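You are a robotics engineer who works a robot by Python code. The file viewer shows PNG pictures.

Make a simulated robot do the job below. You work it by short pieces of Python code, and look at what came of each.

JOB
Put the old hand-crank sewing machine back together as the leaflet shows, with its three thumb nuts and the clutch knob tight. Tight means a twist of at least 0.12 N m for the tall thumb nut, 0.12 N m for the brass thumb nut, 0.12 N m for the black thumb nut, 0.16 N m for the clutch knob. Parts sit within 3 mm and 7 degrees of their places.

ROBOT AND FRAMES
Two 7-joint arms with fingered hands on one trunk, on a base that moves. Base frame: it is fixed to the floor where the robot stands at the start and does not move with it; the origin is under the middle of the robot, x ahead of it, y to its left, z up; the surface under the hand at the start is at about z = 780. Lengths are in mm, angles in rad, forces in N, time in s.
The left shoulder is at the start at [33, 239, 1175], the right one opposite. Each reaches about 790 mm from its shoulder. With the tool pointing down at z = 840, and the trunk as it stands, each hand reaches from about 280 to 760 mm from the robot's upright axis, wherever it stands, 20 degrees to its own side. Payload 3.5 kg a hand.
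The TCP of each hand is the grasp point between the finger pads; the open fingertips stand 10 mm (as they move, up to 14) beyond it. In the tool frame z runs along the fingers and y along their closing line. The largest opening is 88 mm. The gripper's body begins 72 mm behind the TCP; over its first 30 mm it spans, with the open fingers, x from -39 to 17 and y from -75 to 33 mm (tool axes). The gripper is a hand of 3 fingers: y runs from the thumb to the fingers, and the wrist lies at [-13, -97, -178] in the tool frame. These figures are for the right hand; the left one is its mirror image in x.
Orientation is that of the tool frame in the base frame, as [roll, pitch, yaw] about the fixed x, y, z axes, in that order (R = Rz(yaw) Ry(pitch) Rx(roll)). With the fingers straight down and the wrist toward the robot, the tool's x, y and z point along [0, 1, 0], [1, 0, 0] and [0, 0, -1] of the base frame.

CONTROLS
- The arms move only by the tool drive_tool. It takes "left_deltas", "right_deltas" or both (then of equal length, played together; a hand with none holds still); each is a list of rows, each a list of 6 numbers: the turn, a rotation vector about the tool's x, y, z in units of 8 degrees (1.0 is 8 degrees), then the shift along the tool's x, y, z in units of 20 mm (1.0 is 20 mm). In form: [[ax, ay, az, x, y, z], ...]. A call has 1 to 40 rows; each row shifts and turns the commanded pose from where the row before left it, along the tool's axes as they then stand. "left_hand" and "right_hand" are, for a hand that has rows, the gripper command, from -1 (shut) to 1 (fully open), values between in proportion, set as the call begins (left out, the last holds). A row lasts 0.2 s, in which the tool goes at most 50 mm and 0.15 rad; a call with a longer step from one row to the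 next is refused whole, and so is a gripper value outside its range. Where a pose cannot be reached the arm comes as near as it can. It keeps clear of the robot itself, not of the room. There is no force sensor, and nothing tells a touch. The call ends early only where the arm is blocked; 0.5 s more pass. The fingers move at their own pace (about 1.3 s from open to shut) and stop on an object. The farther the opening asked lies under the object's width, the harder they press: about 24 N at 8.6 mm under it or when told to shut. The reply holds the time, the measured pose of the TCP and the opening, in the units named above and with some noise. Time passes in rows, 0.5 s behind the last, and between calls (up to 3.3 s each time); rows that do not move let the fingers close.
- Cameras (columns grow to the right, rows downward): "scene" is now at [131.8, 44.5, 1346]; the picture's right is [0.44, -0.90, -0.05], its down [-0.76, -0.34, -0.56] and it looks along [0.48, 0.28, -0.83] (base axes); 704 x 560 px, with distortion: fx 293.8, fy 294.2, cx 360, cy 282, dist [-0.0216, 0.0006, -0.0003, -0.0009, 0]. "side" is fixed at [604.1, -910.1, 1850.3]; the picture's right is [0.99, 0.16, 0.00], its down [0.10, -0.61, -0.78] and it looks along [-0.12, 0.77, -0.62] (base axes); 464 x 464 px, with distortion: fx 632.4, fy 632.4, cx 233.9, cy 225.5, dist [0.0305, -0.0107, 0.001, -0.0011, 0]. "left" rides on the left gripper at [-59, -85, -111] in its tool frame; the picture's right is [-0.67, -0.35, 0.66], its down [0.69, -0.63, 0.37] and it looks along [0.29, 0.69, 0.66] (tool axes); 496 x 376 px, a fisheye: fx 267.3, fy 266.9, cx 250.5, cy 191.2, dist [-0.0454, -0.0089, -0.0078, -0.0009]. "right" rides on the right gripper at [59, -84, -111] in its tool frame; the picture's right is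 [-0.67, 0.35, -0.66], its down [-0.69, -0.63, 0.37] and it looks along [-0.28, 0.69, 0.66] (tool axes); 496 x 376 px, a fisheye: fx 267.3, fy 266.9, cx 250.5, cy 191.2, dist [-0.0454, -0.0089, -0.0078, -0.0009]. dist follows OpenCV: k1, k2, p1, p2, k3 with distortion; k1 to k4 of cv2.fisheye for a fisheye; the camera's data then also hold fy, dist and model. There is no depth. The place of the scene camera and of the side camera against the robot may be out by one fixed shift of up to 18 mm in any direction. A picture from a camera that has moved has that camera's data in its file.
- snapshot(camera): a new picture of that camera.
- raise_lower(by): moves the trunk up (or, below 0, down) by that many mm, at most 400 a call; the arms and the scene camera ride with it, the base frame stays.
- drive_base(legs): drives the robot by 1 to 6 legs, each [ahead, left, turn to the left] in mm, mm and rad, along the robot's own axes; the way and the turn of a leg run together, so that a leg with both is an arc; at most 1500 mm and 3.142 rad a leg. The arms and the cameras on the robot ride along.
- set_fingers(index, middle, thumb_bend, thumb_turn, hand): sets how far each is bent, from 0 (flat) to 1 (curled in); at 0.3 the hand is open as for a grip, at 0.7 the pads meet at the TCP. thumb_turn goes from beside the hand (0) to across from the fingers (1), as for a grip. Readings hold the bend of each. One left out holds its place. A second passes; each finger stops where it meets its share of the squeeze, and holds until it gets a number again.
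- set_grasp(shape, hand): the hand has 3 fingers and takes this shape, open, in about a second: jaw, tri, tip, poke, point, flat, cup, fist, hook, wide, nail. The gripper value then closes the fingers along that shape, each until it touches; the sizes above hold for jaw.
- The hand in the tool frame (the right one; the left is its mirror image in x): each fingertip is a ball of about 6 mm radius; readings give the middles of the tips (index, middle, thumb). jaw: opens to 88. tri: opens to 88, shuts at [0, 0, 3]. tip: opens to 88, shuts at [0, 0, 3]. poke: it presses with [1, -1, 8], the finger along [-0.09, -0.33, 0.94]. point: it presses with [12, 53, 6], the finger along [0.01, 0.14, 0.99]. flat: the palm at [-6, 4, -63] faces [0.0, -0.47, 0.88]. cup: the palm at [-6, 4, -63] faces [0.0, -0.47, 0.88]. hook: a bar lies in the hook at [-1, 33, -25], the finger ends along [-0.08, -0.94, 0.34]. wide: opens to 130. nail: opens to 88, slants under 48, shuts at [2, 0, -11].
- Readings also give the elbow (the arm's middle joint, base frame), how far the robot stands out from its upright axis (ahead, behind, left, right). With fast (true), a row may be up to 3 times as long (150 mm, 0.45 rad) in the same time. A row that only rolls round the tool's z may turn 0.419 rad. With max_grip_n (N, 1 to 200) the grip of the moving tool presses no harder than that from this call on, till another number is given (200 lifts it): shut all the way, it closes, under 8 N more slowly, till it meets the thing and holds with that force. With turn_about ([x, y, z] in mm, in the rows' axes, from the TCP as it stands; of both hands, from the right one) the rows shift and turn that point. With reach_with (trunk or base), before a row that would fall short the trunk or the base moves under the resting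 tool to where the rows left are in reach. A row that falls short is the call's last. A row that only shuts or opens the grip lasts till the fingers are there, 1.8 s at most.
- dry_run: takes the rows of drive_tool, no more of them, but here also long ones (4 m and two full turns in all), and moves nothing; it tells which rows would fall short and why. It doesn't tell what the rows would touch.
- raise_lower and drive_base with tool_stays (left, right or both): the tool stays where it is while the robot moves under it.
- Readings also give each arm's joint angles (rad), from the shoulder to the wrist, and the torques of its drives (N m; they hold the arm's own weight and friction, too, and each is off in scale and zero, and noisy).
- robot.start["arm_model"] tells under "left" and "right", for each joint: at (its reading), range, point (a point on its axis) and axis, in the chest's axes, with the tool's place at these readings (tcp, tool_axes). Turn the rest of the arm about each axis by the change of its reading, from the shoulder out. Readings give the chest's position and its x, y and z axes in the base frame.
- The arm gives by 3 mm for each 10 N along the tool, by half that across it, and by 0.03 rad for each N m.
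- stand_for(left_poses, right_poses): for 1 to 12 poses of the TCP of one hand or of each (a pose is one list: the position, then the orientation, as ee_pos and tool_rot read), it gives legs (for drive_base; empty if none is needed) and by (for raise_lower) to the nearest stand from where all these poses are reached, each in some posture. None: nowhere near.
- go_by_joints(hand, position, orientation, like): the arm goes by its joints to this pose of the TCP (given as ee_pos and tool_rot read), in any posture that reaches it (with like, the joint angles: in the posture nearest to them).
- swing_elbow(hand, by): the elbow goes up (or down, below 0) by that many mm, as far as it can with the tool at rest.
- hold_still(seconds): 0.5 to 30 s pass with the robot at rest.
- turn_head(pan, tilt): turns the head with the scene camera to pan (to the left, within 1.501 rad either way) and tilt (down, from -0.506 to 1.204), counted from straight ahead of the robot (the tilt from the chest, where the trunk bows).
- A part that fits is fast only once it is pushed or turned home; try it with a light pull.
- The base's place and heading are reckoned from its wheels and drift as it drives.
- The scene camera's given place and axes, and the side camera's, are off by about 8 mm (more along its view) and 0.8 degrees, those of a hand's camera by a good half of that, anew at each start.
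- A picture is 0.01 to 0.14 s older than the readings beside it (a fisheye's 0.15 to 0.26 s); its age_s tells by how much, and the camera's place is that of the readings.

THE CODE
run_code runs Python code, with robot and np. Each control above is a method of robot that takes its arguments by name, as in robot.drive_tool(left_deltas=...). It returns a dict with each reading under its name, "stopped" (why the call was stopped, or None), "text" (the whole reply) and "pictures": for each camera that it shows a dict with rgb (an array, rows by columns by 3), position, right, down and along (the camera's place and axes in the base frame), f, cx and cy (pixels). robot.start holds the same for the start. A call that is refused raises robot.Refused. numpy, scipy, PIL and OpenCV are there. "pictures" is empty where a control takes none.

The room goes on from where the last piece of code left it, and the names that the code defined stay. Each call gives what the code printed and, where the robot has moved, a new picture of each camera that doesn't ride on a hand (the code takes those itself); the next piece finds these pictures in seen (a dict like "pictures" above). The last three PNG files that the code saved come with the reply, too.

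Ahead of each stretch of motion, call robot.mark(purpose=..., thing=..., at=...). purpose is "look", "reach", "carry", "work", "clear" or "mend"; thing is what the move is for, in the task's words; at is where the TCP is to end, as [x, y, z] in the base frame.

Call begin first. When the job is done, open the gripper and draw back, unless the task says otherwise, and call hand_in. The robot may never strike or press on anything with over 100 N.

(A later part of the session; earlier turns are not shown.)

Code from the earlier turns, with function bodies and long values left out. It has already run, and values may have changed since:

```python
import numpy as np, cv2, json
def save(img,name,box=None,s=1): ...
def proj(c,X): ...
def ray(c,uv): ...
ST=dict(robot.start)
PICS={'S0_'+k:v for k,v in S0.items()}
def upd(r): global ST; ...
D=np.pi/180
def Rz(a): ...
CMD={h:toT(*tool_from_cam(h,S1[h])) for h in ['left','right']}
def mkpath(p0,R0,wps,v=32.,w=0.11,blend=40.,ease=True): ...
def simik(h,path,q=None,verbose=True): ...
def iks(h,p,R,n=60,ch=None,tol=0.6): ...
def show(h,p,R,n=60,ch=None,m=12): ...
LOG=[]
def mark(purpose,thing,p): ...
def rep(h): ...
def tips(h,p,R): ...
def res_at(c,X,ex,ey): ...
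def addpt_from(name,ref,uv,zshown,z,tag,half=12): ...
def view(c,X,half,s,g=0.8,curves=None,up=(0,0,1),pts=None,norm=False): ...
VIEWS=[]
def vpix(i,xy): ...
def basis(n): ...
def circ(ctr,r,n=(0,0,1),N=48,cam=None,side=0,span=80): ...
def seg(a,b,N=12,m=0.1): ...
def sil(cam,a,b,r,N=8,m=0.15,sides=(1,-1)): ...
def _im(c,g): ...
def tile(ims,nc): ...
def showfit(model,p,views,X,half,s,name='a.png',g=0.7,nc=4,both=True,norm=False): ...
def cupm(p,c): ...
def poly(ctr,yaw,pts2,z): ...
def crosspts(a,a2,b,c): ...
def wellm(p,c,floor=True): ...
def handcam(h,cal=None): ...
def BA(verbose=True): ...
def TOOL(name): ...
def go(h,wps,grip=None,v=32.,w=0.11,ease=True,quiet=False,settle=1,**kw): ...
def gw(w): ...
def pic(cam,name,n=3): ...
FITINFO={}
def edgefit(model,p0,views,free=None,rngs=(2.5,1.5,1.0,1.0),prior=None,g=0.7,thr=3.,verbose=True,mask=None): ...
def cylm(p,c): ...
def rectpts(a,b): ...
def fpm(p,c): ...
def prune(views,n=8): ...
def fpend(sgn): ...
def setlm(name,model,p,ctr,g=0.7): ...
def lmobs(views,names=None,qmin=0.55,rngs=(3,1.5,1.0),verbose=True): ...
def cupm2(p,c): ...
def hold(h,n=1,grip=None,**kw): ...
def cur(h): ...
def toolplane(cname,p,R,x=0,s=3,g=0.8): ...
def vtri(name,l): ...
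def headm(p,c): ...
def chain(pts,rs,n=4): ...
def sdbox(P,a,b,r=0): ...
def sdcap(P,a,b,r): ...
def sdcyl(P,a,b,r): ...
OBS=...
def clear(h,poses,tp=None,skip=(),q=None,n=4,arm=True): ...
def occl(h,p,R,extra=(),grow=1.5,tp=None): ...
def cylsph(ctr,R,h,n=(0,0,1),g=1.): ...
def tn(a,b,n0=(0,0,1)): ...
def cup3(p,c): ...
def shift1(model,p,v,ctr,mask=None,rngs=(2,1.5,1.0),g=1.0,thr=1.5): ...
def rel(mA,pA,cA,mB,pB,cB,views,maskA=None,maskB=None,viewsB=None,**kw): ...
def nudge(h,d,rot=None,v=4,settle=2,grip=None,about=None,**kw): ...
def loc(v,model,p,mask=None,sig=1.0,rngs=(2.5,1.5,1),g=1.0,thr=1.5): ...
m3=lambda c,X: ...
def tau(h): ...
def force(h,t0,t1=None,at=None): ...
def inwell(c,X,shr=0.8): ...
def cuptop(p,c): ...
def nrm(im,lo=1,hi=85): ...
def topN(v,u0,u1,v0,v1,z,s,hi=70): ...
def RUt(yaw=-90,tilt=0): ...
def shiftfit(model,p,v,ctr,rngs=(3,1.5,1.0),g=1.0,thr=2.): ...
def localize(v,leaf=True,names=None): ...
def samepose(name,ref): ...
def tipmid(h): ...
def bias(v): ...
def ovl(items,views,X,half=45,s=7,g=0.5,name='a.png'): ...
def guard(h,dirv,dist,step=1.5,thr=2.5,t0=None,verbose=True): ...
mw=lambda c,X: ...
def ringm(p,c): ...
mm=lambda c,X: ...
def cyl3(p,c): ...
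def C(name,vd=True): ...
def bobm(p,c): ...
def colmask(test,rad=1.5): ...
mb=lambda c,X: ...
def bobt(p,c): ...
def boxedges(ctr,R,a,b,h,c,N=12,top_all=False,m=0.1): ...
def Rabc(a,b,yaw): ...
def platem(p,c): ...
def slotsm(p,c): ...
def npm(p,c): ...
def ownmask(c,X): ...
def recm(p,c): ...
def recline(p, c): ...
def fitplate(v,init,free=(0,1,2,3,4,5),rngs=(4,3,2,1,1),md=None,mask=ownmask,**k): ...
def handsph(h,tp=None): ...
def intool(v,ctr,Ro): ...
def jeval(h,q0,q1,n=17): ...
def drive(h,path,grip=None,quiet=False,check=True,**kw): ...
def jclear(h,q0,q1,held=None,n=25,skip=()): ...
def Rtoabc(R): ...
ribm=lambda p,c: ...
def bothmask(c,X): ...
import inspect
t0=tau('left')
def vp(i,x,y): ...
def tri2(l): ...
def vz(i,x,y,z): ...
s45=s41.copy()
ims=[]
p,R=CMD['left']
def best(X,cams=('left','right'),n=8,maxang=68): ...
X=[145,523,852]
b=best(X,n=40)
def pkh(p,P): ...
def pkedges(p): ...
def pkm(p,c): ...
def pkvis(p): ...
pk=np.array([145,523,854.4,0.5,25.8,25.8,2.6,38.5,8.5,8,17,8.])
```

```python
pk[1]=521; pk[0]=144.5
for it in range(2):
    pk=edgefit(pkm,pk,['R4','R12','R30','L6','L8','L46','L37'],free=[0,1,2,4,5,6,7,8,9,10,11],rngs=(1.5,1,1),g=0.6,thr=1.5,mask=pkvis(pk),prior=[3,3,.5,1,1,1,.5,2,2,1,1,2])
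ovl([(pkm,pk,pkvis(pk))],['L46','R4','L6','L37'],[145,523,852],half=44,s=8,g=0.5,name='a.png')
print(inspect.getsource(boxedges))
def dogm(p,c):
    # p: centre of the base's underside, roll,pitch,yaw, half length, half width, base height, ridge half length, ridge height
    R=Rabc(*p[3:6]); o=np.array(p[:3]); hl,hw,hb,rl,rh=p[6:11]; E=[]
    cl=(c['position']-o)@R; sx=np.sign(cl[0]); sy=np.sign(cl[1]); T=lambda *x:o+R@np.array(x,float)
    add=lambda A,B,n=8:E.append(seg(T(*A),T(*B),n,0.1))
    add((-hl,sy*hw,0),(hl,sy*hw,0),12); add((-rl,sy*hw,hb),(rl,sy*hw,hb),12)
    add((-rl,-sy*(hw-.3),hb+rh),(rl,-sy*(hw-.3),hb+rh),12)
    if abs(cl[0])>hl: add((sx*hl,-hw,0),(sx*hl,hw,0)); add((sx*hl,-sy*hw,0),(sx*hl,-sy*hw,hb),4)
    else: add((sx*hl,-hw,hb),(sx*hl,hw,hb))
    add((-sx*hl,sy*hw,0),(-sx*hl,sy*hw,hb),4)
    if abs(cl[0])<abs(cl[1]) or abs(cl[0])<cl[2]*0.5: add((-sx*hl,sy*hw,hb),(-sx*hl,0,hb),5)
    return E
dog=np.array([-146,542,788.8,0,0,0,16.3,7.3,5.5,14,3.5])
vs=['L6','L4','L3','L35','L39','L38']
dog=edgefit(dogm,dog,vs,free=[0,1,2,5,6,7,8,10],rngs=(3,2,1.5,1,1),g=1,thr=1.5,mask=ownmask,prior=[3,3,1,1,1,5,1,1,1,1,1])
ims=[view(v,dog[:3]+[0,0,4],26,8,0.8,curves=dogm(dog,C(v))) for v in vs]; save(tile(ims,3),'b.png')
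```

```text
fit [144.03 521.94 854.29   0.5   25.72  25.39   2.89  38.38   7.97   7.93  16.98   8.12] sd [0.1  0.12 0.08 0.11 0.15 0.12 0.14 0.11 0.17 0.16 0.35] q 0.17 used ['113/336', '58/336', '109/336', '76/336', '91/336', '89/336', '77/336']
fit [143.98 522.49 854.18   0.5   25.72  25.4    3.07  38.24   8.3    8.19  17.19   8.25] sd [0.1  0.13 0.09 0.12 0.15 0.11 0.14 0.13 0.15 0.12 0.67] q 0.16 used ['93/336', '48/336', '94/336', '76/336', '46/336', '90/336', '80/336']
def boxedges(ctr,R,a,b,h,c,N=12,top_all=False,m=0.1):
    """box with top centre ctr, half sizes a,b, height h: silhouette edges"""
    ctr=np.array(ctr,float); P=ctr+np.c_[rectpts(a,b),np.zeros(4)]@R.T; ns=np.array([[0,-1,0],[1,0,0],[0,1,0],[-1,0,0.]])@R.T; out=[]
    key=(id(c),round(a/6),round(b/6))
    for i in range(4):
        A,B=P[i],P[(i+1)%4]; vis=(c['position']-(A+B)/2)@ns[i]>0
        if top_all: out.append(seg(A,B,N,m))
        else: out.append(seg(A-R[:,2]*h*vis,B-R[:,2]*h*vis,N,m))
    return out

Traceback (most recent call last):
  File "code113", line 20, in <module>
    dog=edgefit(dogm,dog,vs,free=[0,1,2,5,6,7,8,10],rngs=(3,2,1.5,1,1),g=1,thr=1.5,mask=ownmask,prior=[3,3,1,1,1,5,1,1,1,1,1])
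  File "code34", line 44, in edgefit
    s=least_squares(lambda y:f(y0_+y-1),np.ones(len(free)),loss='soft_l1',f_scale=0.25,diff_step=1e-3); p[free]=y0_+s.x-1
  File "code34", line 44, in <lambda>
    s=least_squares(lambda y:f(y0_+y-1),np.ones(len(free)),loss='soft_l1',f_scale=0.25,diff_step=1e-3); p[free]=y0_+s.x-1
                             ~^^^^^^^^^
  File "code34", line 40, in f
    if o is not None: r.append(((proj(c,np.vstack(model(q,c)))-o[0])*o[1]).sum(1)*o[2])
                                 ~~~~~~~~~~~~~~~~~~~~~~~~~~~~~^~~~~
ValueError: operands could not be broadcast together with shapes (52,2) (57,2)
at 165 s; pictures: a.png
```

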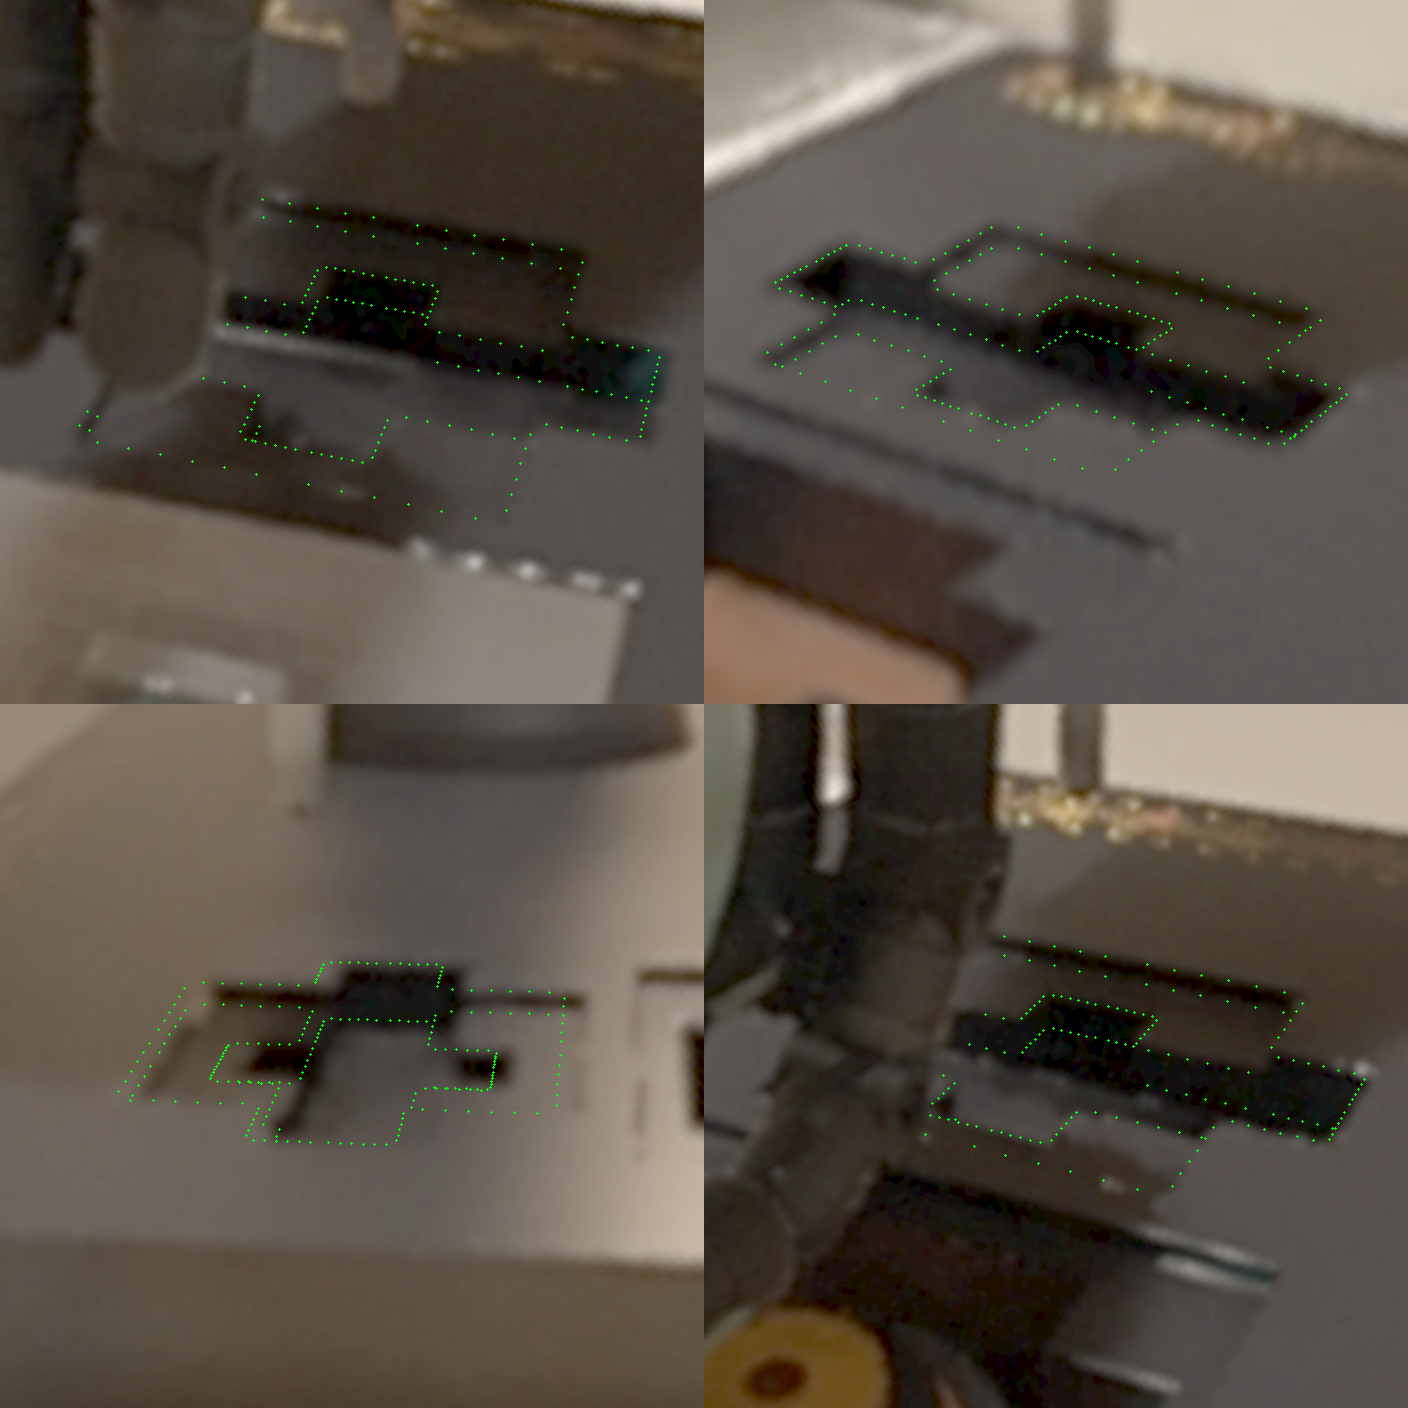

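```python
def dogm(p,c):
    R=Rabc(*p[3:6]); o=np.array(p[:3]); hl,hw,hb,rl,rh=p[6:11]; E=[]
    cl=(c['position']-o)@R; sx=np.sign(cl[0]); sy=np.sign(cl[1]); T=lambda *x:o+R@np.array(x,float)
    add=lambda A,B,n=8:E.append(seg(T(*A),T(*B),n,0.1))
    add((-hl,sy*hw,0),(hl,sy*hw,0),12); add((-rl,sy*hw,hb),(rl,sy*hw,hb),12)
    add((-rl,-sy*(hw-.3),hb+rh),(rl,-sy*(hw-.3),hb+rh),12)
    zz=0 if abs(cl[0])>hl else hb
    add((sx*hl,-hw,zz),(sx*hl,hw,zz)); add((sx*hl,-sy*hw,0),(sx*hl,-sy*hw,hb),4)
    add((-sx*hl,sy*hw,0),(-sx*hl,sy*hw,hb),4)
    add((-sx*hl,sy*hw,hb),(-sx*hl,0,hb),4)
    return E
dog=np.array([-146,542,788.8,0,0,0,16.3,7.3,5.5,14,3.5])
vs=['L6','L4','L3','L35','L39','L38']
dog=edgefit(dogm,dog,vs,free=[0,1,2,5,6,7,8,10],rngs=(3,2,1.5,1,1),g=1,thr=1.5,mask=ownmask,prior=[3,3,1,1,1,5,1,1,1,1,1])
ims=[view(v,dog[:3]+[0,0,4],26,8,0.8,curves=dogm(dog,C(v))) for v in vs]; save(tile(ims,3),'b.png')
```

```text
fit [-144.88  540.09  788.49    0.      0.      4.34   15.2     8.12    6.67   14.      0.31] sd [0.11 0.1  0.24 0.16 0.15 0.11 0.23 0.38] q 0.44 used ['51/56', '45/56', '29/56', '32/56', '38/56', '41/56']
at 165 s; pictures: b.png
```

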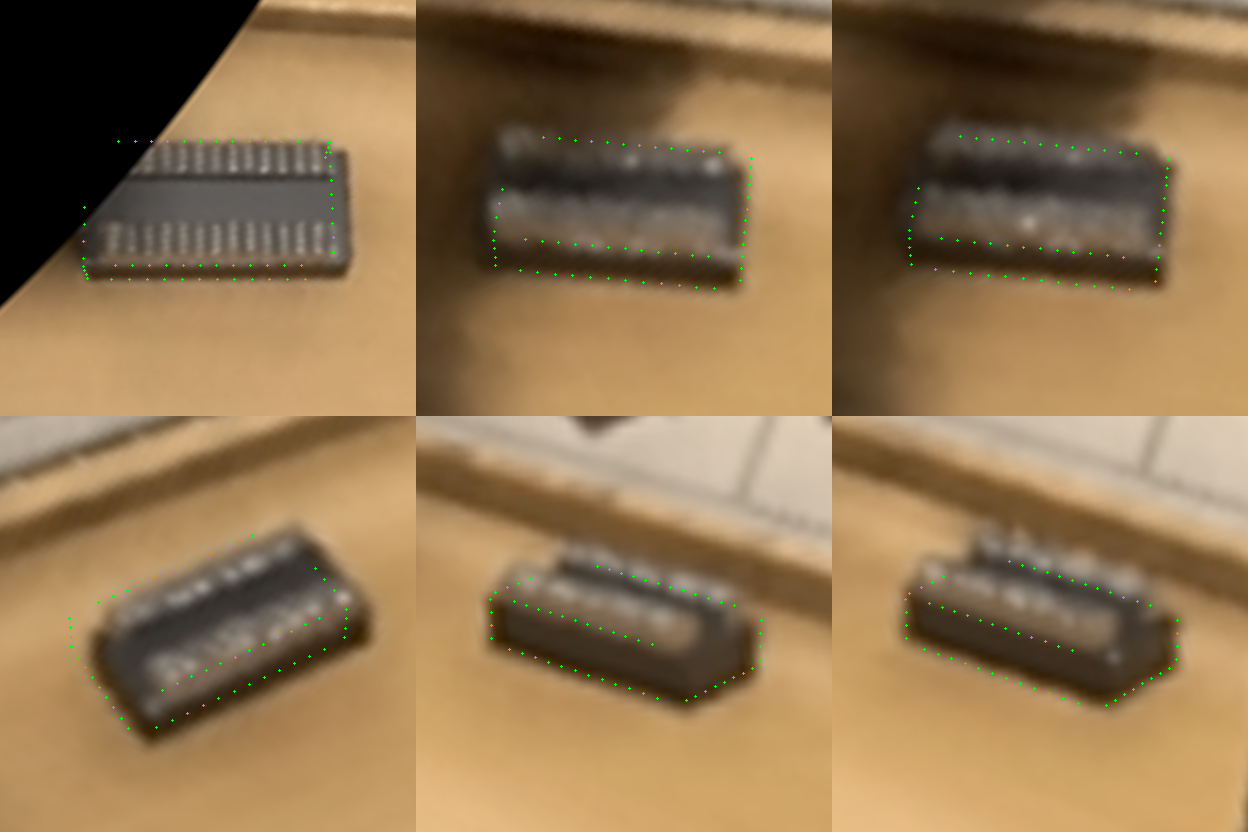

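```python
for h,c,r in LOG:
    if h=='left' and r['left_shape']=='tip': print(r['clock'],r['left_width'],r['left_fingertips'],r['left_bend']) if np.random.rand()<0.25 else None
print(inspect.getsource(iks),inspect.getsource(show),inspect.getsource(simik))
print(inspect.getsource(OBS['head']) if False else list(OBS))
```

```text
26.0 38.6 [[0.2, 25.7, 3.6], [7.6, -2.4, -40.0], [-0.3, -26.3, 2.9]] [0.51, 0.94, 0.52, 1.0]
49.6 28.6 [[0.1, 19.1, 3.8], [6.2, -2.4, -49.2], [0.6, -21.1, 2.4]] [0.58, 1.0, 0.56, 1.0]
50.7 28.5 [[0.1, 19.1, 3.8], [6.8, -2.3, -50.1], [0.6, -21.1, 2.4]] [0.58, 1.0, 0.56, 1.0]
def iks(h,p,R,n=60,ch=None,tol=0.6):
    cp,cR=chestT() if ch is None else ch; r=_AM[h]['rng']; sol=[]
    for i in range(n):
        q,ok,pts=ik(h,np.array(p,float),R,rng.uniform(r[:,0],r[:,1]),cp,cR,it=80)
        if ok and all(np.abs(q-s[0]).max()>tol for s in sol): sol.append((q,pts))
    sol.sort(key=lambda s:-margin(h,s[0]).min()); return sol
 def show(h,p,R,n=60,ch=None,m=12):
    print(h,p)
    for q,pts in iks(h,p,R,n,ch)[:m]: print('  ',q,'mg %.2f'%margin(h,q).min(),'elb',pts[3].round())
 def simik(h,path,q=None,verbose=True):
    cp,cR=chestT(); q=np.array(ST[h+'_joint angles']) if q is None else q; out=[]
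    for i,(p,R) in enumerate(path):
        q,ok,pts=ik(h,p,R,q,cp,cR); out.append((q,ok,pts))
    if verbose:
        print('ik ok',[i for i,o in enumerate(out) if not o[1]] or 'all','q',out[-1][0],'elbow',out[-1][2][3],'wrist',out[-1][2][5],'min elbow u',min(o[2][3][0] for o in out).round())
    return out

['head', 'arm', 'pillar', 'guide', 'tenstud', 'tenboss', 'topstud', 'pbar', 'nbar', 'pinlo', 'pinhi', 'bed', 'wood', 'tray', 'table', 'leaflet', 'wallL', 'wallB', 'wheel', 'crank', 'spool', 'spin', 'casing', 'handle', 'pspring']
at 165 s; pictures: none, as the robot has not moved
```

```python
TIP=lambda g:[[0,g/2,3.5],[7,-2.4,-48],[0,-g/2,2.5]]
OBS['srib']=lambda P: np.linalg.norm(np.maximum(abs(P-[145.2,460.8,858])-[10,3,3.6],0),axis=1)
for tl in (35,40,45,50):
    Rp=RUt(-90,tl); pp=np.array([144.5,522,852.5])-Rp[:,2]*3
    print('tilt',tl); clear('left',[(pp,Rp)],TIP(22),skip=('bed',),n=5,q=np.array([1.1,1.2,-1.3,1.6,1.2,-1.1,1.2]))
    clear('left',[(pp+[0,0,12],Rp)],TIP(22),skip=('bed',),n=5,q=np.array([1.1,1.2,-1.3,1.6,1.2,-1.1,1.2]))
    Rk=Rz(94*D)@Rp; pq=np.array([-144.5,540,795])-Rk[:,2]*3
    clear('left',[(pq,Rk)],TIP(30),n=5,q=np.array([1.1,1.2,-1.3,1.6,1.2,-1.1,1.2]))
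show('left',pq,Rk); show('left',pp,Rp)
```

```text
tilt 35
clear: [('head', (-6.4, 'palm', 0)), ('nbar', (6.4, 'palm', 0)), ('wood', (13.1, 'index', 0)), ('pbar', (14.4, 'middle', 0)), ('pinlo', (21.2, 'palm', 0))] | IK fail [] q end [ 1.4   0.61 -1.62  1.73  0.67 -0.65  0.42] mg 0.79
clear: [('head', (-7.4, 'palm', 0)), ('nbar', (-0.6, 'middle', 0)), ('pbar', (12.8, 'middle', 0)), ('pinlo', (18.0, 'palm', 0)), ('wood', (25.1, 'index', 0))] | IK fail [] q end [ 1.42  0.63 -1.61  1.75  0.71 -0.66  0.4 ] mg 0.76
clear: [('tray', (0.6, 'index', 0)), ('table', (5.6, 'index', 0)), ('leaflet', (10.8, 'index', 0)), ('spin', (46.7, 'thumb', 0)), ('wood', (64.4, 'camera', 0))] | IK fail [] q end [ 1.11  0.77 -1.45  1.65  0.98 -1.88  1.81] mg 0.87
tilt 40
clear: [('head', (1.9, 'palm', 0)), ('nbar', (11.1, 'middle', 0)), ('wood', (13.1, 'index', 0)), ('pbar', (16.4, 'middle', 0)), ('srib', (28.9, 'thumb', 0))] | IK fail [] q end [ 1.38  0.61 -1.62  1.76  0.5  -0.71  0.52] mg 0.75
clear: [('head', (-0.1, 'palm', 0)), ('nbar', (3.1, 'middle', 0)), ('pbar', (14.6, 'middle', 0)), ('wood', (25.1, 'index', 0)), ('pinlo', (26.6, 'palm', 0))] | IK fail [] q end [ 1.4   0.63 -1.61  1.78  0.54 -0.72  0.51] mg 0.73
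clear: [('tray', (0.6, 'index', 0)), ('table', (5.6, 'index', 0)), ('leaflet', (9.5, 'index', 0)), ('spin', (46.8, 'thumb', 0)), ('wood', (56.6, 'camera', 0))] | IK fail [] q end [ 1.12  0.72 -1.47  1.61  1.   -1.98  1.83] mg 0.89
tilt 45
clear: [('head', (10.1, 'palm', 0)), ('wood', (13.1, 'index', 0)), ('nbar', (14.7, 'middle', 0)), ('pbar', (18.4, 'middle', 0)), ('srib', (24.4, 'thumb', 0))] | IK fail [] q end [ 1.35  0.61 -1.63  1.79  0.36 -0.77  0.6 ] mg 0.73
clear: [('nbar', (6.8, 'middle', 0)), ('head', (7.1, 'palm', 0)), ('pbar', (16.4, 'middle', 0)), ('wood', (25.1, 'index', 0)), ('srib', (34.3, 'thumb', 0))] | IK fail [] q end [ 1.37  0.62 -1.62  1.81  0.4  -0.78  0.59] mg 0.70
clear: [('tray', (0.6, 'index', 0)), ('table', (5.6, 'index', 0)), ('leaflet', (8.1, 'index', 0)), ('spin', (46.8, 'index', 0)), ('wood', (50.8, 'camera', 0))] | IK fail [] q end [ 1.12  0.67 -1.49  1.56  1.02 -2.07  1.84] mg 0.80
tilt 50
clear: [('wood', (13.2, 'index', 0)), ('head', (18.3, 'palm', 0)), ('nbar', (18.4, 'middle', 0)), ('srib', (19.8, 'thumb', 0)), ('pbar', (20.5, 'middle', 0))] | IK fail [] q end [ 1.32  0.6  -1.64  1.8   0.23 -0.83  0.67] mg 0.71
clear: [('nbar', (10.1, 'middle', 0)), ('head', (14.3, 'palm', 0)), ('pbar', (17.3, 'thumb', 0)), ('wood', (25.2, 'index', 0)), ('srib', (30.1, 'thumb', 0))] | IK fail [] q end [ 1.34  0.61 -1.63  1.83  0.27 -0.85  0.66] mg 0.68
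clear: [('tray', (0.7, 'index', 0)), ('table', (5.7, 'index', 0)), ('leaflet', (6.7, 'index', 0)), ('spin', (46.8, 'index', 0)), ('wood', (47.3, 'camera', 0))] | IK fail [] q end [ 1.13  0.63 -1.51  1.51  1.04 -2.15  1.84] mg 0.71
left [-142.21  540.16  796.93]
   [ 0.61  0.35 -0.7   1.49  0.25 -2.07  1.16] mg 0.75 elb [-202.  241.  928.]
   [ 1.01  0.61 -1.34  1.51  0.92 -2.19  1.74] mg 0.67 elb [-241.  319. 1024.]
   [ 0.42 -0.08 -0.18  1.48 -0.48 -1.61  0.56] mg 0.32 elb [-97. 181. 892.]
   [ 1.64  0.44 -2.29  1.5   1.4  -1.66  2.09] mg 0.27 elb [-148.  387. 1163.]
   [ 0.55  0.26 -0.58  1.49  1.91  1.99  2.85] mg 0.15 elb [-183.  225.  914.]
   [ 0.41 -0.28  0.05  1.48  1.6   1.38  2.73] mg 0.12 elb [-45. 168. 899.]
   [ 1.22  0.63 -1.65  1.51  2.83  2.09 -2.66] mg 0.03 elb [-229.  350. 1073.]
   [ 1.6   0.48 -2.22  1.5  -2.83  1.73 -2.12] mg 0.03 elb [-162.  385. 1154.]
left [144.5  519.7  854.43]
   [ 0.89  0.52 -1.14  1.8   0.44 -0.9  -0.01] mg 0.72 elb [-225.  301.  990.]
   [ 1.49  0.57 -1.84  1.8   0.15 -0.84  0.96] mg 0.71 elb [-191.  379. 1139.]
   [ 0.46  0.12 -0.6   1.78  0.58 -1.09 -0.77] mg 0.52 elb [-145.  195.  895.]
   [ 1.91  0.31 -2.34  1.79  0.   -0.95  1.75] mg 0.22 elb [ -89.  383. 1231.]
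   [ 1.52  0.56 -1.88  1.8   2.83  0.84 -2.58] mg 0.03 elb [-186.  380. 1145.]
at 165 s; pictures: none, as the robot has not moved
```

```python
Rp=RUt(-89.5,48); Rk=Rz((90+3.8)*D)@Rp
pq=np.array([-144.5,540,795.3])-Rk[:,2]*3
pre=pq+[35,-28,60]
p,R=CMD['left']
path=mkpath(p,R,[(p+[-60,-10,5],None),(pre,Rk)],v=36,w=0.12)
clear('left',path,n=6); print(len(path))
mark('reach','feed dog',pq)
drive('left',path+[path[-1]])
upd(robot.set_grasp(shape='tip',hand='left')); rep('left')
pic('left','L47')
save(C('L47')['rgb'],'a.png',s=2)
save(tile([view('L47',dog[:3]+[0,0,4],36,9,0.8,curves=dogm(dog,C('L47'))),view('L47',dog[:3]+[0,0,4],36,9,0.8)],2),'b.png')
```

```text
clear: [('head', (3.4, 'index', 0)), ('nbar', (18.5, 'index', 0)), ('pinlo', (33.3, 'middle', 0)), ('srib', (36.5, 'index', 0)), ('guide', (36.9, 'palm', 0)), ('pbar', (37.7, 'index', 0))] | IK fail [] q end [ 1.68  0.56 -2.07  1.74  1.53 -1.98  2.2 ] mg 0.36
11
left t 168.0 pos [-106.19  510.69  856.1 ] err [ 1.09 -1.48 -1.21] rot err deg [-0.06 -0.05 -0.1 ] w 25.9 q [1.682, 0.557, -2.061, 1.747, 1.538, -2.002, 2.224] elb [-179.  385. 1190.] chest z 1173.1
left t 168.9 pos [-105.84  510.77  856.2 ] err [ 1.44 -1.4  -1.11] rot err deg [-0.01 -0.22 -0.14] w 77.9 q [1.682, 0.557, -2.059, 1.749, 1.536, -2.002, 2.225] elb [-179.  385. 1190.] chest z 1173.1
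at 169 s; pictures: scene, side, a.png, b.png
```

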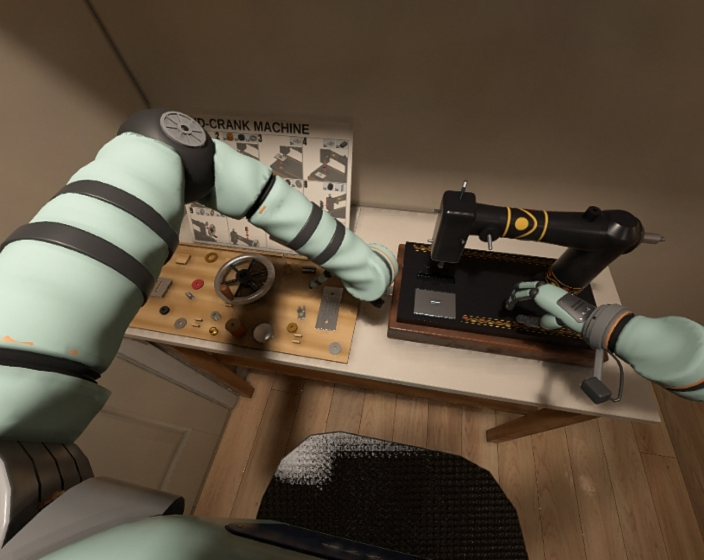

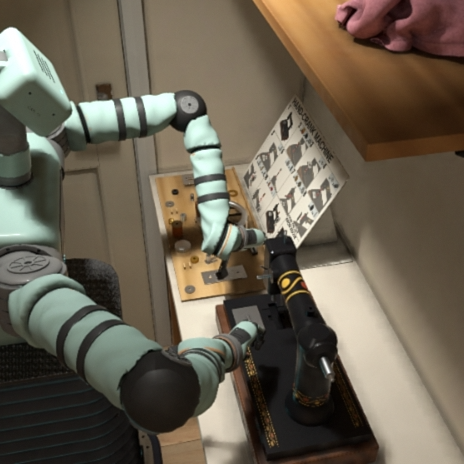

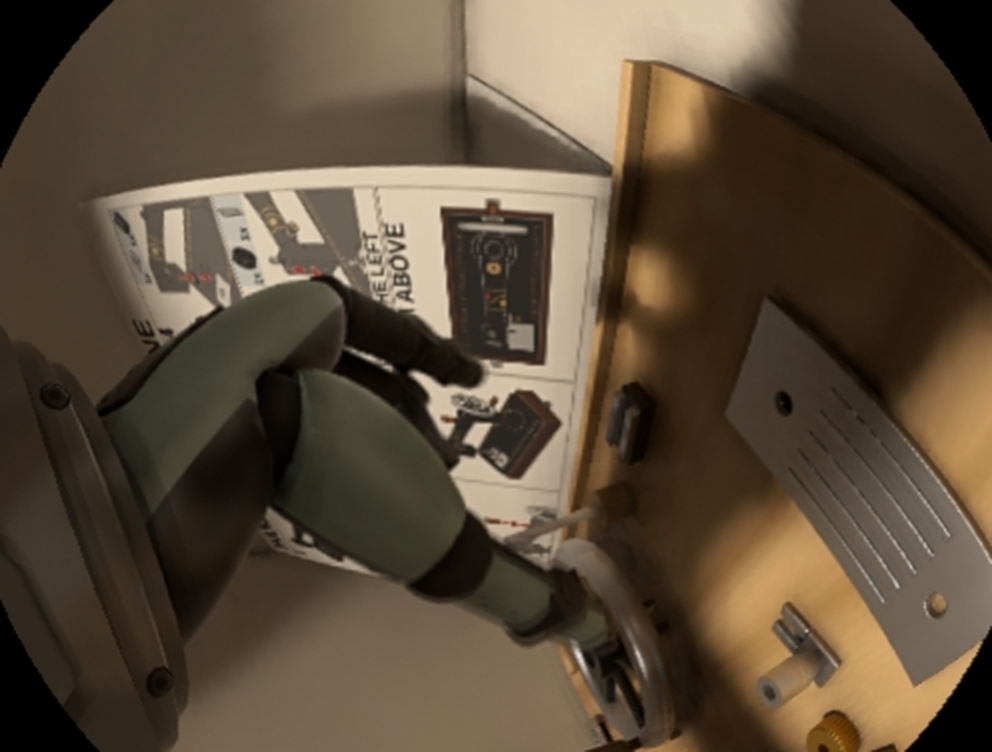

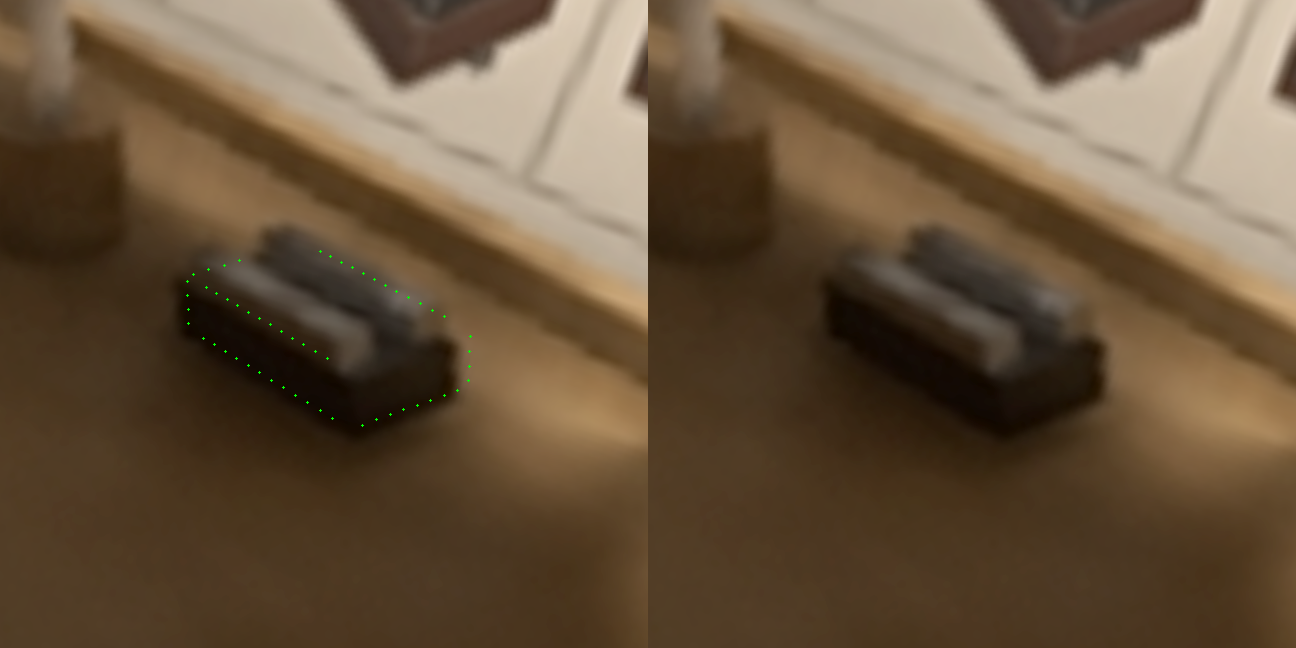

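```python
from scipy.ndimage import gaussian_filter
def cast(prims,o,d):
    N=len(d); T=np.full(N,1e9); Lb=np.zeros(N,int); An=np.zeros(N); keys=[('bg',0,'g')]
    def kid(k):
        if k not in keys: keys.append(k)
        return keys.index(k)
    for ty,c,R,s,nm in prims:
        if ty=='s':
            oc=o-c; b=d@oc; q=b*b-oc@oc+s*s; t=-b-np.sqrt(np.maximum(q,0)); m=(q>0)&(t>0)&(t<T); T[m]=t[m]; Lb[m]=kid((nm,0,'g')); continue
        ol=(o-c)@R; dl=d@R; dl=np.where(abs(dl)<1e-9,1e-9,dl)
        if ty=='p':
            t=-ol[2]/dl[:,2]; m=(t>0)&(t<T); T[m]=t[m]; Lb[m]=kid((nm,0,'g'))
        elif ty=='b':
            s=np.array(s,float); sg=np.sign(dl); t1=(-sg*s-ol)/dl; t2=(sg*s-ol)/dl; ax=t1.argmax(1); tn=t1.max(1); m=(tn<t2.min(1))&(tn>0)&(tn<T-1e-6)
            T[m]=tn[m]; ids=np.array([kid((nm,k,'l')) for k in range(3)]); Lb[m]=ids[ax[m]]
        elif ty=='c':
            r,hh=s[0],s[1]; ri=s[2] if len(s)>2 else 0; r2=s[3] if len(s)>3 else r   # r at -hh, r2 at +hh
            k=(r2-r)/(2*hh); rm=(r+r2)/2; ro=rm+k*ol[2]
            a=dl[:,0]**2+dl[:,1]**2-(k*dl[:,2])**2; b=dl[:,:2]@ol[:2]-k*dl[:,2]*ro; q=b*b-a*(ol[:2]@ol[:2]-ro*ro); t=(-b-np.sqrt(np.maximum(q,0)))/a
            m=(q>0)&(abs(ol[2]+t*dl[:,2])<hh)&(t>0)&(t<T); T[m]=t[m]; Lb[m]=kid((nm,0,'c')); a0=np.arctan2(ol[1],ol[0])
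            An[m]=np.arctan2(ol[1]+t[m]*dl[m,1],ol[0]+t[m]*dl[m,0])-a0
            for sg in (1,-1):
                if sg*ol[2]>hh:
                    t=(sg*hh-ol[2])/dl[:,2]; rr=np.hypot(ol[0]+t*dl[:,0],ol[1]+t*dl[:,1]); m=(rr<(r2 if sg>0 else r))&(rr>=ri)&(t>0)&(t<T-1e-6); T[m]=t[m]; Lb[m]=kid((nm,2,'l'))
            kid((nm,2,'l'))
            if ri>0:
                a=dl[:,0]**2+dl[:,1]**2; b=dl[:,:2]@ol[:2]; q=b*b-a*(ol[:2]@ol[:2]-ri*ri); t=(-b+np.sqrt(np.maximum(q,0)))/a
                m=(q>0)&(abs(ol[2]+t*dl[:,2])<hh)&(t>0)&(t<T); T[m]=t[m]; Lb[m]=kid((nm,1,'l'))
    return T,Lb,An,keys
class RV:
    def __init__(s,v,X,rad,scene,p,mask,g,band,ss=3,blur=0.75):
        s.name=v; c=s.c=C(v) if isinstance(v,str) else v; X=np.array(X,float); a=X-c['position']; L=np.linalg.norm(a); a/=L; s.a=a; s.L=L; s.X=X; s.rad=rad
        e1=np.cross(a,[0.01,0.02,1]); e1/=np.linalg.norm(e1); e2=np.cross(a,e1); an=np.linspace(0,6.3,24); P=proj(c,X+rad*(np.outer(np.cos(an),e1)+np.outer(np.sin(an),e2)))
        H,Wd=c['rgb'].shape[:2]; x0,y0=np.maximum(np.floor(P.min(0)).astype(int)-2,0); x1,y1=np.minimum(np.ceil(P.max(0)).astype(int)+3,[Wd,H]); s.box=(x0,y0,x1,y1); s.h,s.w=y1-y0,x1-x0
        if s.h*s.w>9000: ss=2
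        s.ss=ss; s.blur=blur
        xs=x0+(np.arange(s.w*ss)+.5)/ss-.5; ys=y0+(np.arange(s.h*ss)+.5)/ss-.5; U,V=np.meshgrid(xs,ys); rs=np.random.RandomState(1)
        U=U+rs.uniform(-.5,.5,U.shape)/ss; V=V+rs.uniform(-.5,.5,U.shape)/ss
        s.d=ray(c,np.c_[U.ravel(),V.ravel()]); x=(s.d@e1)*L/rad; y=(s.d@e2)*L/rad; s.x,s.y=x,y
        s.I=(255*(c['rgb'][y0:y1,x0:x1].astype(float)/255)**g).reshape(-1,3); s.mask=mask; s.band=band; s.scene=scene
        s.inr=(s.down(np.hypot(x,y)[:,None],False)[:,0]<1)
        if c['model']=='fisheye':
            U,V=np.meshgrid(np.arange(x0,x1),np.arange(y0,y1)); s.inr&=(np.hypot(U-c['cx'],V-c['cy'])<272).ravel()
    def down(s,F,bl=True):
        F=F.reshape(s.h,s.ss,s.w,s.ss,-1).mean((1,3))
        if bl: F=gaussian_filter(F,(s.blur,s.blur,0),mode='nearest')
        return F.reshape(s.h*s.w,-1)
    def feats(s,ty,m,An):
        x,y=s.x[m],s.y[m]; o=np.ones_like(x)
        if ty=='g': return np.stack([o,x,y,x*x,x*y,y*y,x**3,y**3,x*x*y,x*y*y],1)
        if ty=='l': return np.stack([o,x,y],1)
        a=An[m]; return np.stack([o,x*.5,y*.5]+[f(k*a)*0.7 for k in(1,2,3) for f in(np.sin,np.cos)],1)
    def setup(s,p,sh):
        T,Lb,An,keys=cast(s.scene(p),s.c['position']+sh,s.d); cols=[]; s.idx={}; n=0; reg=[]
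        for i,k in enumerate(keys):
            m=Lb==i
            if not m.any(): continue
            f=s.feats(k[2],m,An); F=np.zeros((len(m),f.shape[1]),np.float32); F[m]=f; cols.append(s.down(F)); s.idx[k]=slice(n,n+f.shape[1]); n+=f.shape[1]; reg+=[0.01]+[0.35]*(f.shape[1]-1)
        s.F=np.hstack(cols).astype(float); s.reg=np.diag(np.array(reg)**2); w=s.inr.astype(float)
        L2=Lb.reshape(s.h*s.ss,s.w*s.ss); ign=[i for i,k in enumerate(keys) if k[0]=='ign']
        if ign: w*=s.down(np.isin(Lb,ign).astype(float)[:,None])[:,0]<0.08
        if s.band:
            e=np.zeros(L2.shape,np.uint8); e[1:]|=L2[1:]!=L2[:-1]; e[:,1:]|=L2[:,1:]!=L2[:,:-1]
            dt=cv2.distanceTransform(1-e,cv2.DIST_L2,3)/s.ss; w*=s.down(dt.reshape(-1,1),False)[:,0]<s.band
        if s.mask is not None:
            Tm=np.minimum(T,s.L+s.rad).reshape(s.h,s.ss,s.w,s.ss)[:,s.ss//2,:,s.ss//2].ravel(); dm=s.d.reshape(s.h,s.ss,s.w,s.ss,3)[:,s.ss//2,:,s.ss//2].reshape(-1,3); i=np.nonzero(w)[0]
            w[i]*=s.mask(s.c,s.c['position']+dm[i]*Tm[i,None])
        ww=w.copy()
        for it in range(3):
            A=s.F*ww[:,None]; s.Hi=np.linalg.inv(A.T@s.F+s.reg); s.co=s.Hi@A.T@s.I; s.r=s.I-s.F@s.co; e=np.linalg.norm(s.r,axis=1); s.sig=max(np.median(e[w>0]) if (w>0).any() else 9,2.5); ww=w/(1+(e/(2*s.sig))**2)
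        s.ww=ww; s.w0=w
    def rend(s,p,sh):
        T,Lb,An,keys=cast(s.scene(p),s.c['position']+sh,s.d); I=np.zeros((len(T),3)); 
        for i,k in enumerate(keys):
            m=Lb==i
            if m.any(): I[m]=s.feats(k[2],m,An)@s.co[s.idx[k]] if k in s.idx else s.I.mean(0)
        return s.down(I)
def rfit(scene,p0,views,X,rad,free,prior=None,vsig=0.7,its=6,mask=bothmask,g=0.7,band=5,step=None,show='r.png',verbose=True,blur=0.75,sh0=None,scale=None):
    p=np.array(p0,float); free=list(free); nf=len(free); rvs=[RV(v,X,rad,scene,p,mask,g,band,blur=blur) for v in views]; sh=np.zeros((len(views),3)) if sh0 is None else np.array(sh0,float)
    pr=np.full(len(p),5.) if prior is None else np.array(prior,float); vs=np.broadcast_to(vsig,len(views)); st=np.full(len(p),0.35) if step is None else np.array(step,float)
    for it in range(its):
        n=nf+3*len(views); H=np.zeros((n,n)); b=np.zeros(n)
        for k,r in enumerate(rvs):
            r.setup(p,sh[k]); J=[]; ix=list(range(nf))
            for j in free:
                e=np.zeros(len(p)); e[j]=st[j]; J.append((r.rend(p+e,sh[k])-r.rend(p-e,sh[k]))/(2*st[j]))
            if vs[k]>0:
                for j in range(3): e=np.eye(3)[j]*0.35; J.append((r.rend(p,sh[k]+e)-r.rend(p,sh[k]-e))/0.7); ix.append(nf+3*k+j)
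            J=np.array(J); A=r.F*r.ww[:,None]; J=np.array([j-r.F@(r.Hi@(A.T@j)) for j in J]); sw=np.sqrt(r.ww)[:,None]/r.sig/3
            Jm=(J*sw).reshape(len(J),-1); H[np.ix_(ix,ix)]+=Jm@Jm.T; b[ix]+=Jm@(r.r*sw).ravel()
        P=np.r_[1/pr[free]**2,np.repeat(1/np.maximum(vs,1e-3)**2,3)]; x0=np.r_[(p-np.array(p0))[free],sh.ravel()]
        dx=np.linalg.solve(H+np.diag(P),b-P*x0); dx*=min(1.3,1.5/max(1e-9,abs(dx/np.r_[st[free]/0.35,np.ones(3*len(views))]).max())); p[free]+=dx[:nf]; sh+=dx[nf:].reshape(-1,3)
        if abs(dx).max()<0.04: break
    FITINFO['sh']=sh
    if verbose: print('rfit',p,'\n  sd',np.sqrt(np.diag(np.linalg.inv(H+np.diag(P))))[:nf],'last step %.2f'%abs(dx).max(),'sig',[round(r.sig,1) for r in rvs],'sh',sh.round(1).tolist() if vs.max()>0 else '')
    if show:
        ims=[]; sc=scale or min(10,380/(2*rad) if len(views)>2 else 560/(2*rad))
        for k,r in enumerate(rvs):
            r.setup(p,sh[k]); x0,y0,x1,y1=r.box; c2=dict(r.c); c2['position']=c2['position']+sh[k]; im=view(c2,X,rad,sc,g); cc,o,ex,ey,s_=VIEWS[-1]
            Hh,Ww=im.shape[:2]; U,V=np.meshgrid(np.arange(Ww),np.arange(Hh)); d=o+U.reshape(-1,1)/s_*ex+V.reshape(-1,1)/s_*ey-c2['position']; d/=np.linalg.norm(d,axis=1,keepdims=True)
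            L2=cast(scene(p),c2['position'],d)[1].reshape(Hh,Ww); e=np.zeros(L2.shape,bool); e[1:]|=L2[1:]!=L2[:-1]; e[:,1:]|=L2[:,1:]!=L2[:,:-1]; e&=((U+V)//3)%2==0
            im=im.copy(); im[e]=(0,255,0); ims.append(im)
        save(tile(ims,min(4,len(ims))),show)
    return p
I3=np.eye(3)
def dogs(p):
    R=Rabc(*p[3:6]); o=np.array(p[:3]); hl,hw,hb,rl,rh,ry,rw=p[6:13]; T=lambda *x:o+R@np.array(x,float)
    return [('b',T(0,0,hb/2),R,(hl,hw,hb/2),'dog')]+[('b',T(0,s*ry,hb+rh/2),R,(rl,rw,rh/2),'ridge') for s in(1,-1)]
dg=np.array([-144.5,540,788.5,0,0,4,16,7.5,6.5,14,3,5.1,2.2])
import time; t=time.time()
dg=rfit(dogs,dg,['L47','L6','L4','L35','L39','L38'],dg[:3]+[0,0,4],24,[0,1,2,5,6,7,8,9,10,11,12],prior=[3,3,1,1,1,5,1,1,1,1,1,1,1],vsig=[.5,1,1,1,1,1],its=8)
print(time.time()-t)
```

```text
rfit [-144.54  538.8   788.1     0.      0.      4.76   16.23    7.09    6.99   13.94    3.28    5.21    2.1 ] 
  sd [0.37 0.35 0.34 0.09 0.06 0.06 0.11 0.11 0.09 0.04 0.04] last step 0.19 sig [np.float64(6.5), np.float64(9.2), np.float64(9.3), np.float64(6.5), np.float64(8.0), np.float64(7.7)] sh [[0.1, 0.5, 0.1], [-0.9, -0.3, -1.0], [1.7, -0.6, 0.3], [-1.8, 0.8, 0.8], [0.6, -1.1, 0.7], [-0.2, -0.7, -0.7]]
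43.902671098709106
at 169 s; pictures: r.png
```

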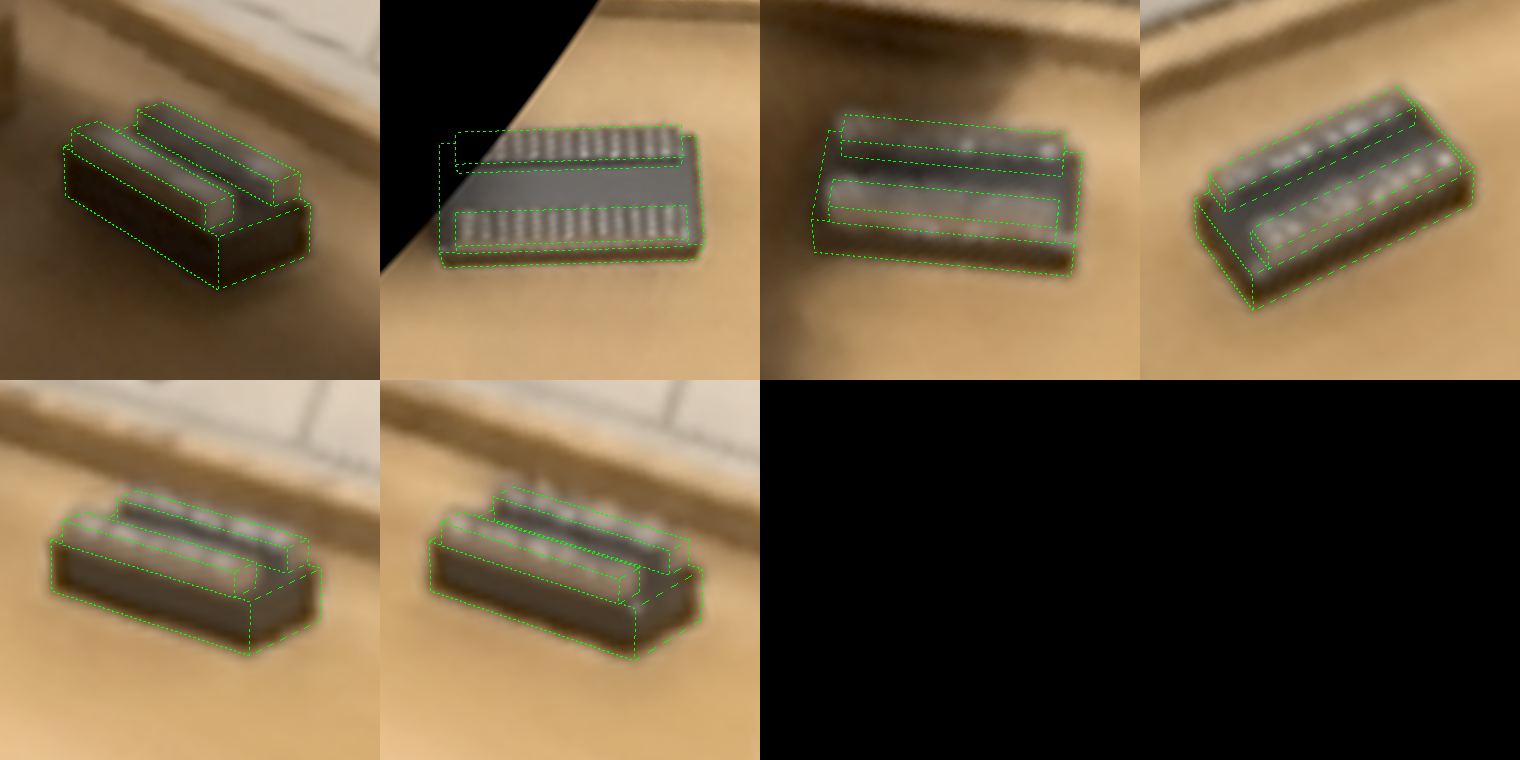

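```python
def pks(p):
    cu,cv_,z,yaw,a,b,d1,sa,sb,pa,pb,d2=p[:12]; R=Rz(yaw*D); o=np.array([cu,cv_,z]); P=[]
    def bx(x0,x1,y0,y1,top,nm):
        for sx in(1,-1):
            for sy in(1,-1): P.append(('b',o+R@np.array([sx*(x0+x1)/2,sy*(y0+y1)/2,(-top-30)/2]),R,((x1-x0)/2+.001,(y1-y0)/2+.001,(30-top)/2),nm))
    bx(0,70,b,70,0,'bed'); bx(a,70,sb,b,0,'bed'); bx(sa,70,0,sb,0,'bed'); bx(pa,a,sb,b,d1,'ledge'); bx(0,pa,pb,b,d1,'ledge')
    P.append(('p',o-[0,0,d2],I3,None,'floor')); return P
pk2=np.array([144.8,522,854.4,0.5,25.8,25.6,2.6,38.3,8.3,7.8,16.9,9.8])
m1=lambda c,X: bothmask(c,X)*(X[:,1]>492)*(X[:,1]<556)*(X[:,0]>95)
t=time.time()
pk2=rfit(pks,pk2,['R4','L6','L8','L46'],[145,522,852],42,[0,1,4,5,6,7,8,9,10,11],prior=[3,3,.5,1,1,1,.5,2,2,1,1,2],vsig=[.3,1.5,1.5,.7],its=7,mask=m1,g=0.6,blur=0.6,sh0=[[0,0,0],[0,1.5,0],[0,1.5,0],[0,0,0]],band=4)
print(time.time()-t)
```

```text
rfit [144.28 521.51 854.4    0.5   25.21  26.2    2.54  37.97   8.97   7.53  16.48   9.72] 
  sd [0.32 0.36 0.13 0.13 0.07 0.14 0.07 0.15 0.12 0.14] last step 0.27 sig [np.float64(9.2), np.float64(7.1), np.float64(8.8), np.float64(10.7)] sh [[0.2, 0.0, 0.1], [-0.8, 2.1, 0.6], [-0.9, -0.6, 1.5], [-0.6, -0.3, -0.2]]
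192.23638010025024
at 169 s; pictures: r.png
```

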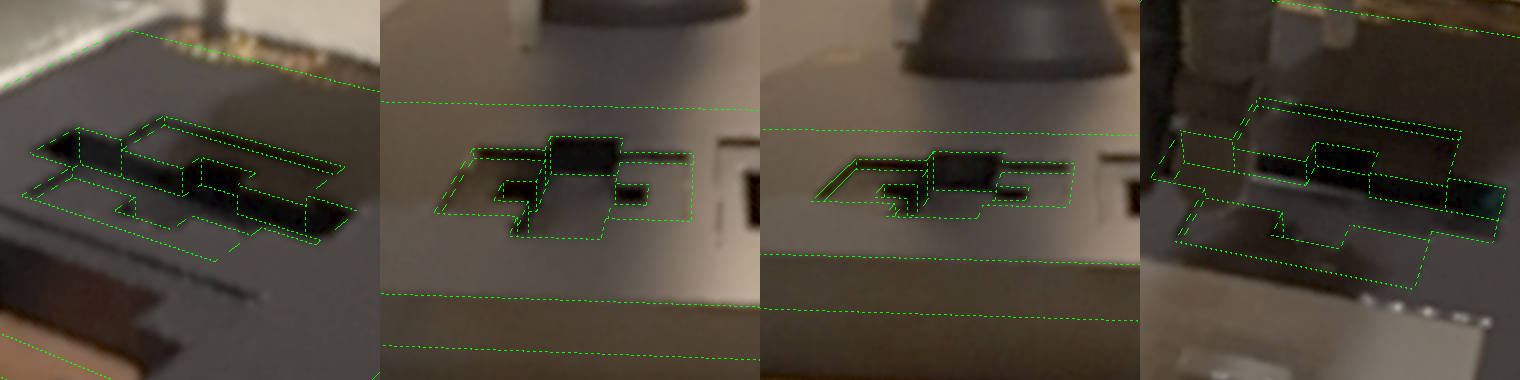

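```python
Rk=Rz((90+3.9)*D)@Rp
print(bias('L47'))
pq=np.array([-144.5,538.8,794.6])-Rk[:,2]*3
bt=np.array([0.8,-0.8,-1.0])
go('left',[(pq-bt+[6,-2,22],Rk,14),(pq-bt+[0,0,3.5],Rk,6)],grip=gw(20),settle=2,max_grip_n=7)
pic('left','L48'); print(ST['left_fingertips'],tips('left',*TOOL('L48')))
d2=rfit(dogs,dg,['L48'],dg[:3]+[0,0,4],26,[0,1,5],vsig=0,blur=0.6,scale=14)
```

```text
[-0.63 -1.76 -2.5 ]
left t 173.8 pos [-141.29  539.3   799.4 ] err [ 1.79 -0.47 -1.71] rot err deg [-0.1   0.01 -0.1 ] w 22.3 q [1.531, 0.557, -2.072, 1.543, 1.319, -1.831, 2.07] elb [-193.  378. 1144.] chest z 1173.1
[[0.1, 16.7, 3.7], [6.9, -3.3, -39.8], [-0.6, -16.6, 2.2]] [[-146.79  555.92  796.08]
 [-117.65  538.08  830.3 ]
 [-142.74  522.83  796.62]]
rfit [-141.83  536.94  788.1     0.      0.      4.55   16.23    7.09    6.99   13.94    3.28    5.21    2.1 ] 
  sd [0.1  0.08 0.35] last step 0.03 sig [np.float64(5.4)] sh
at 174 s; pictures: scene, side, r.png
```

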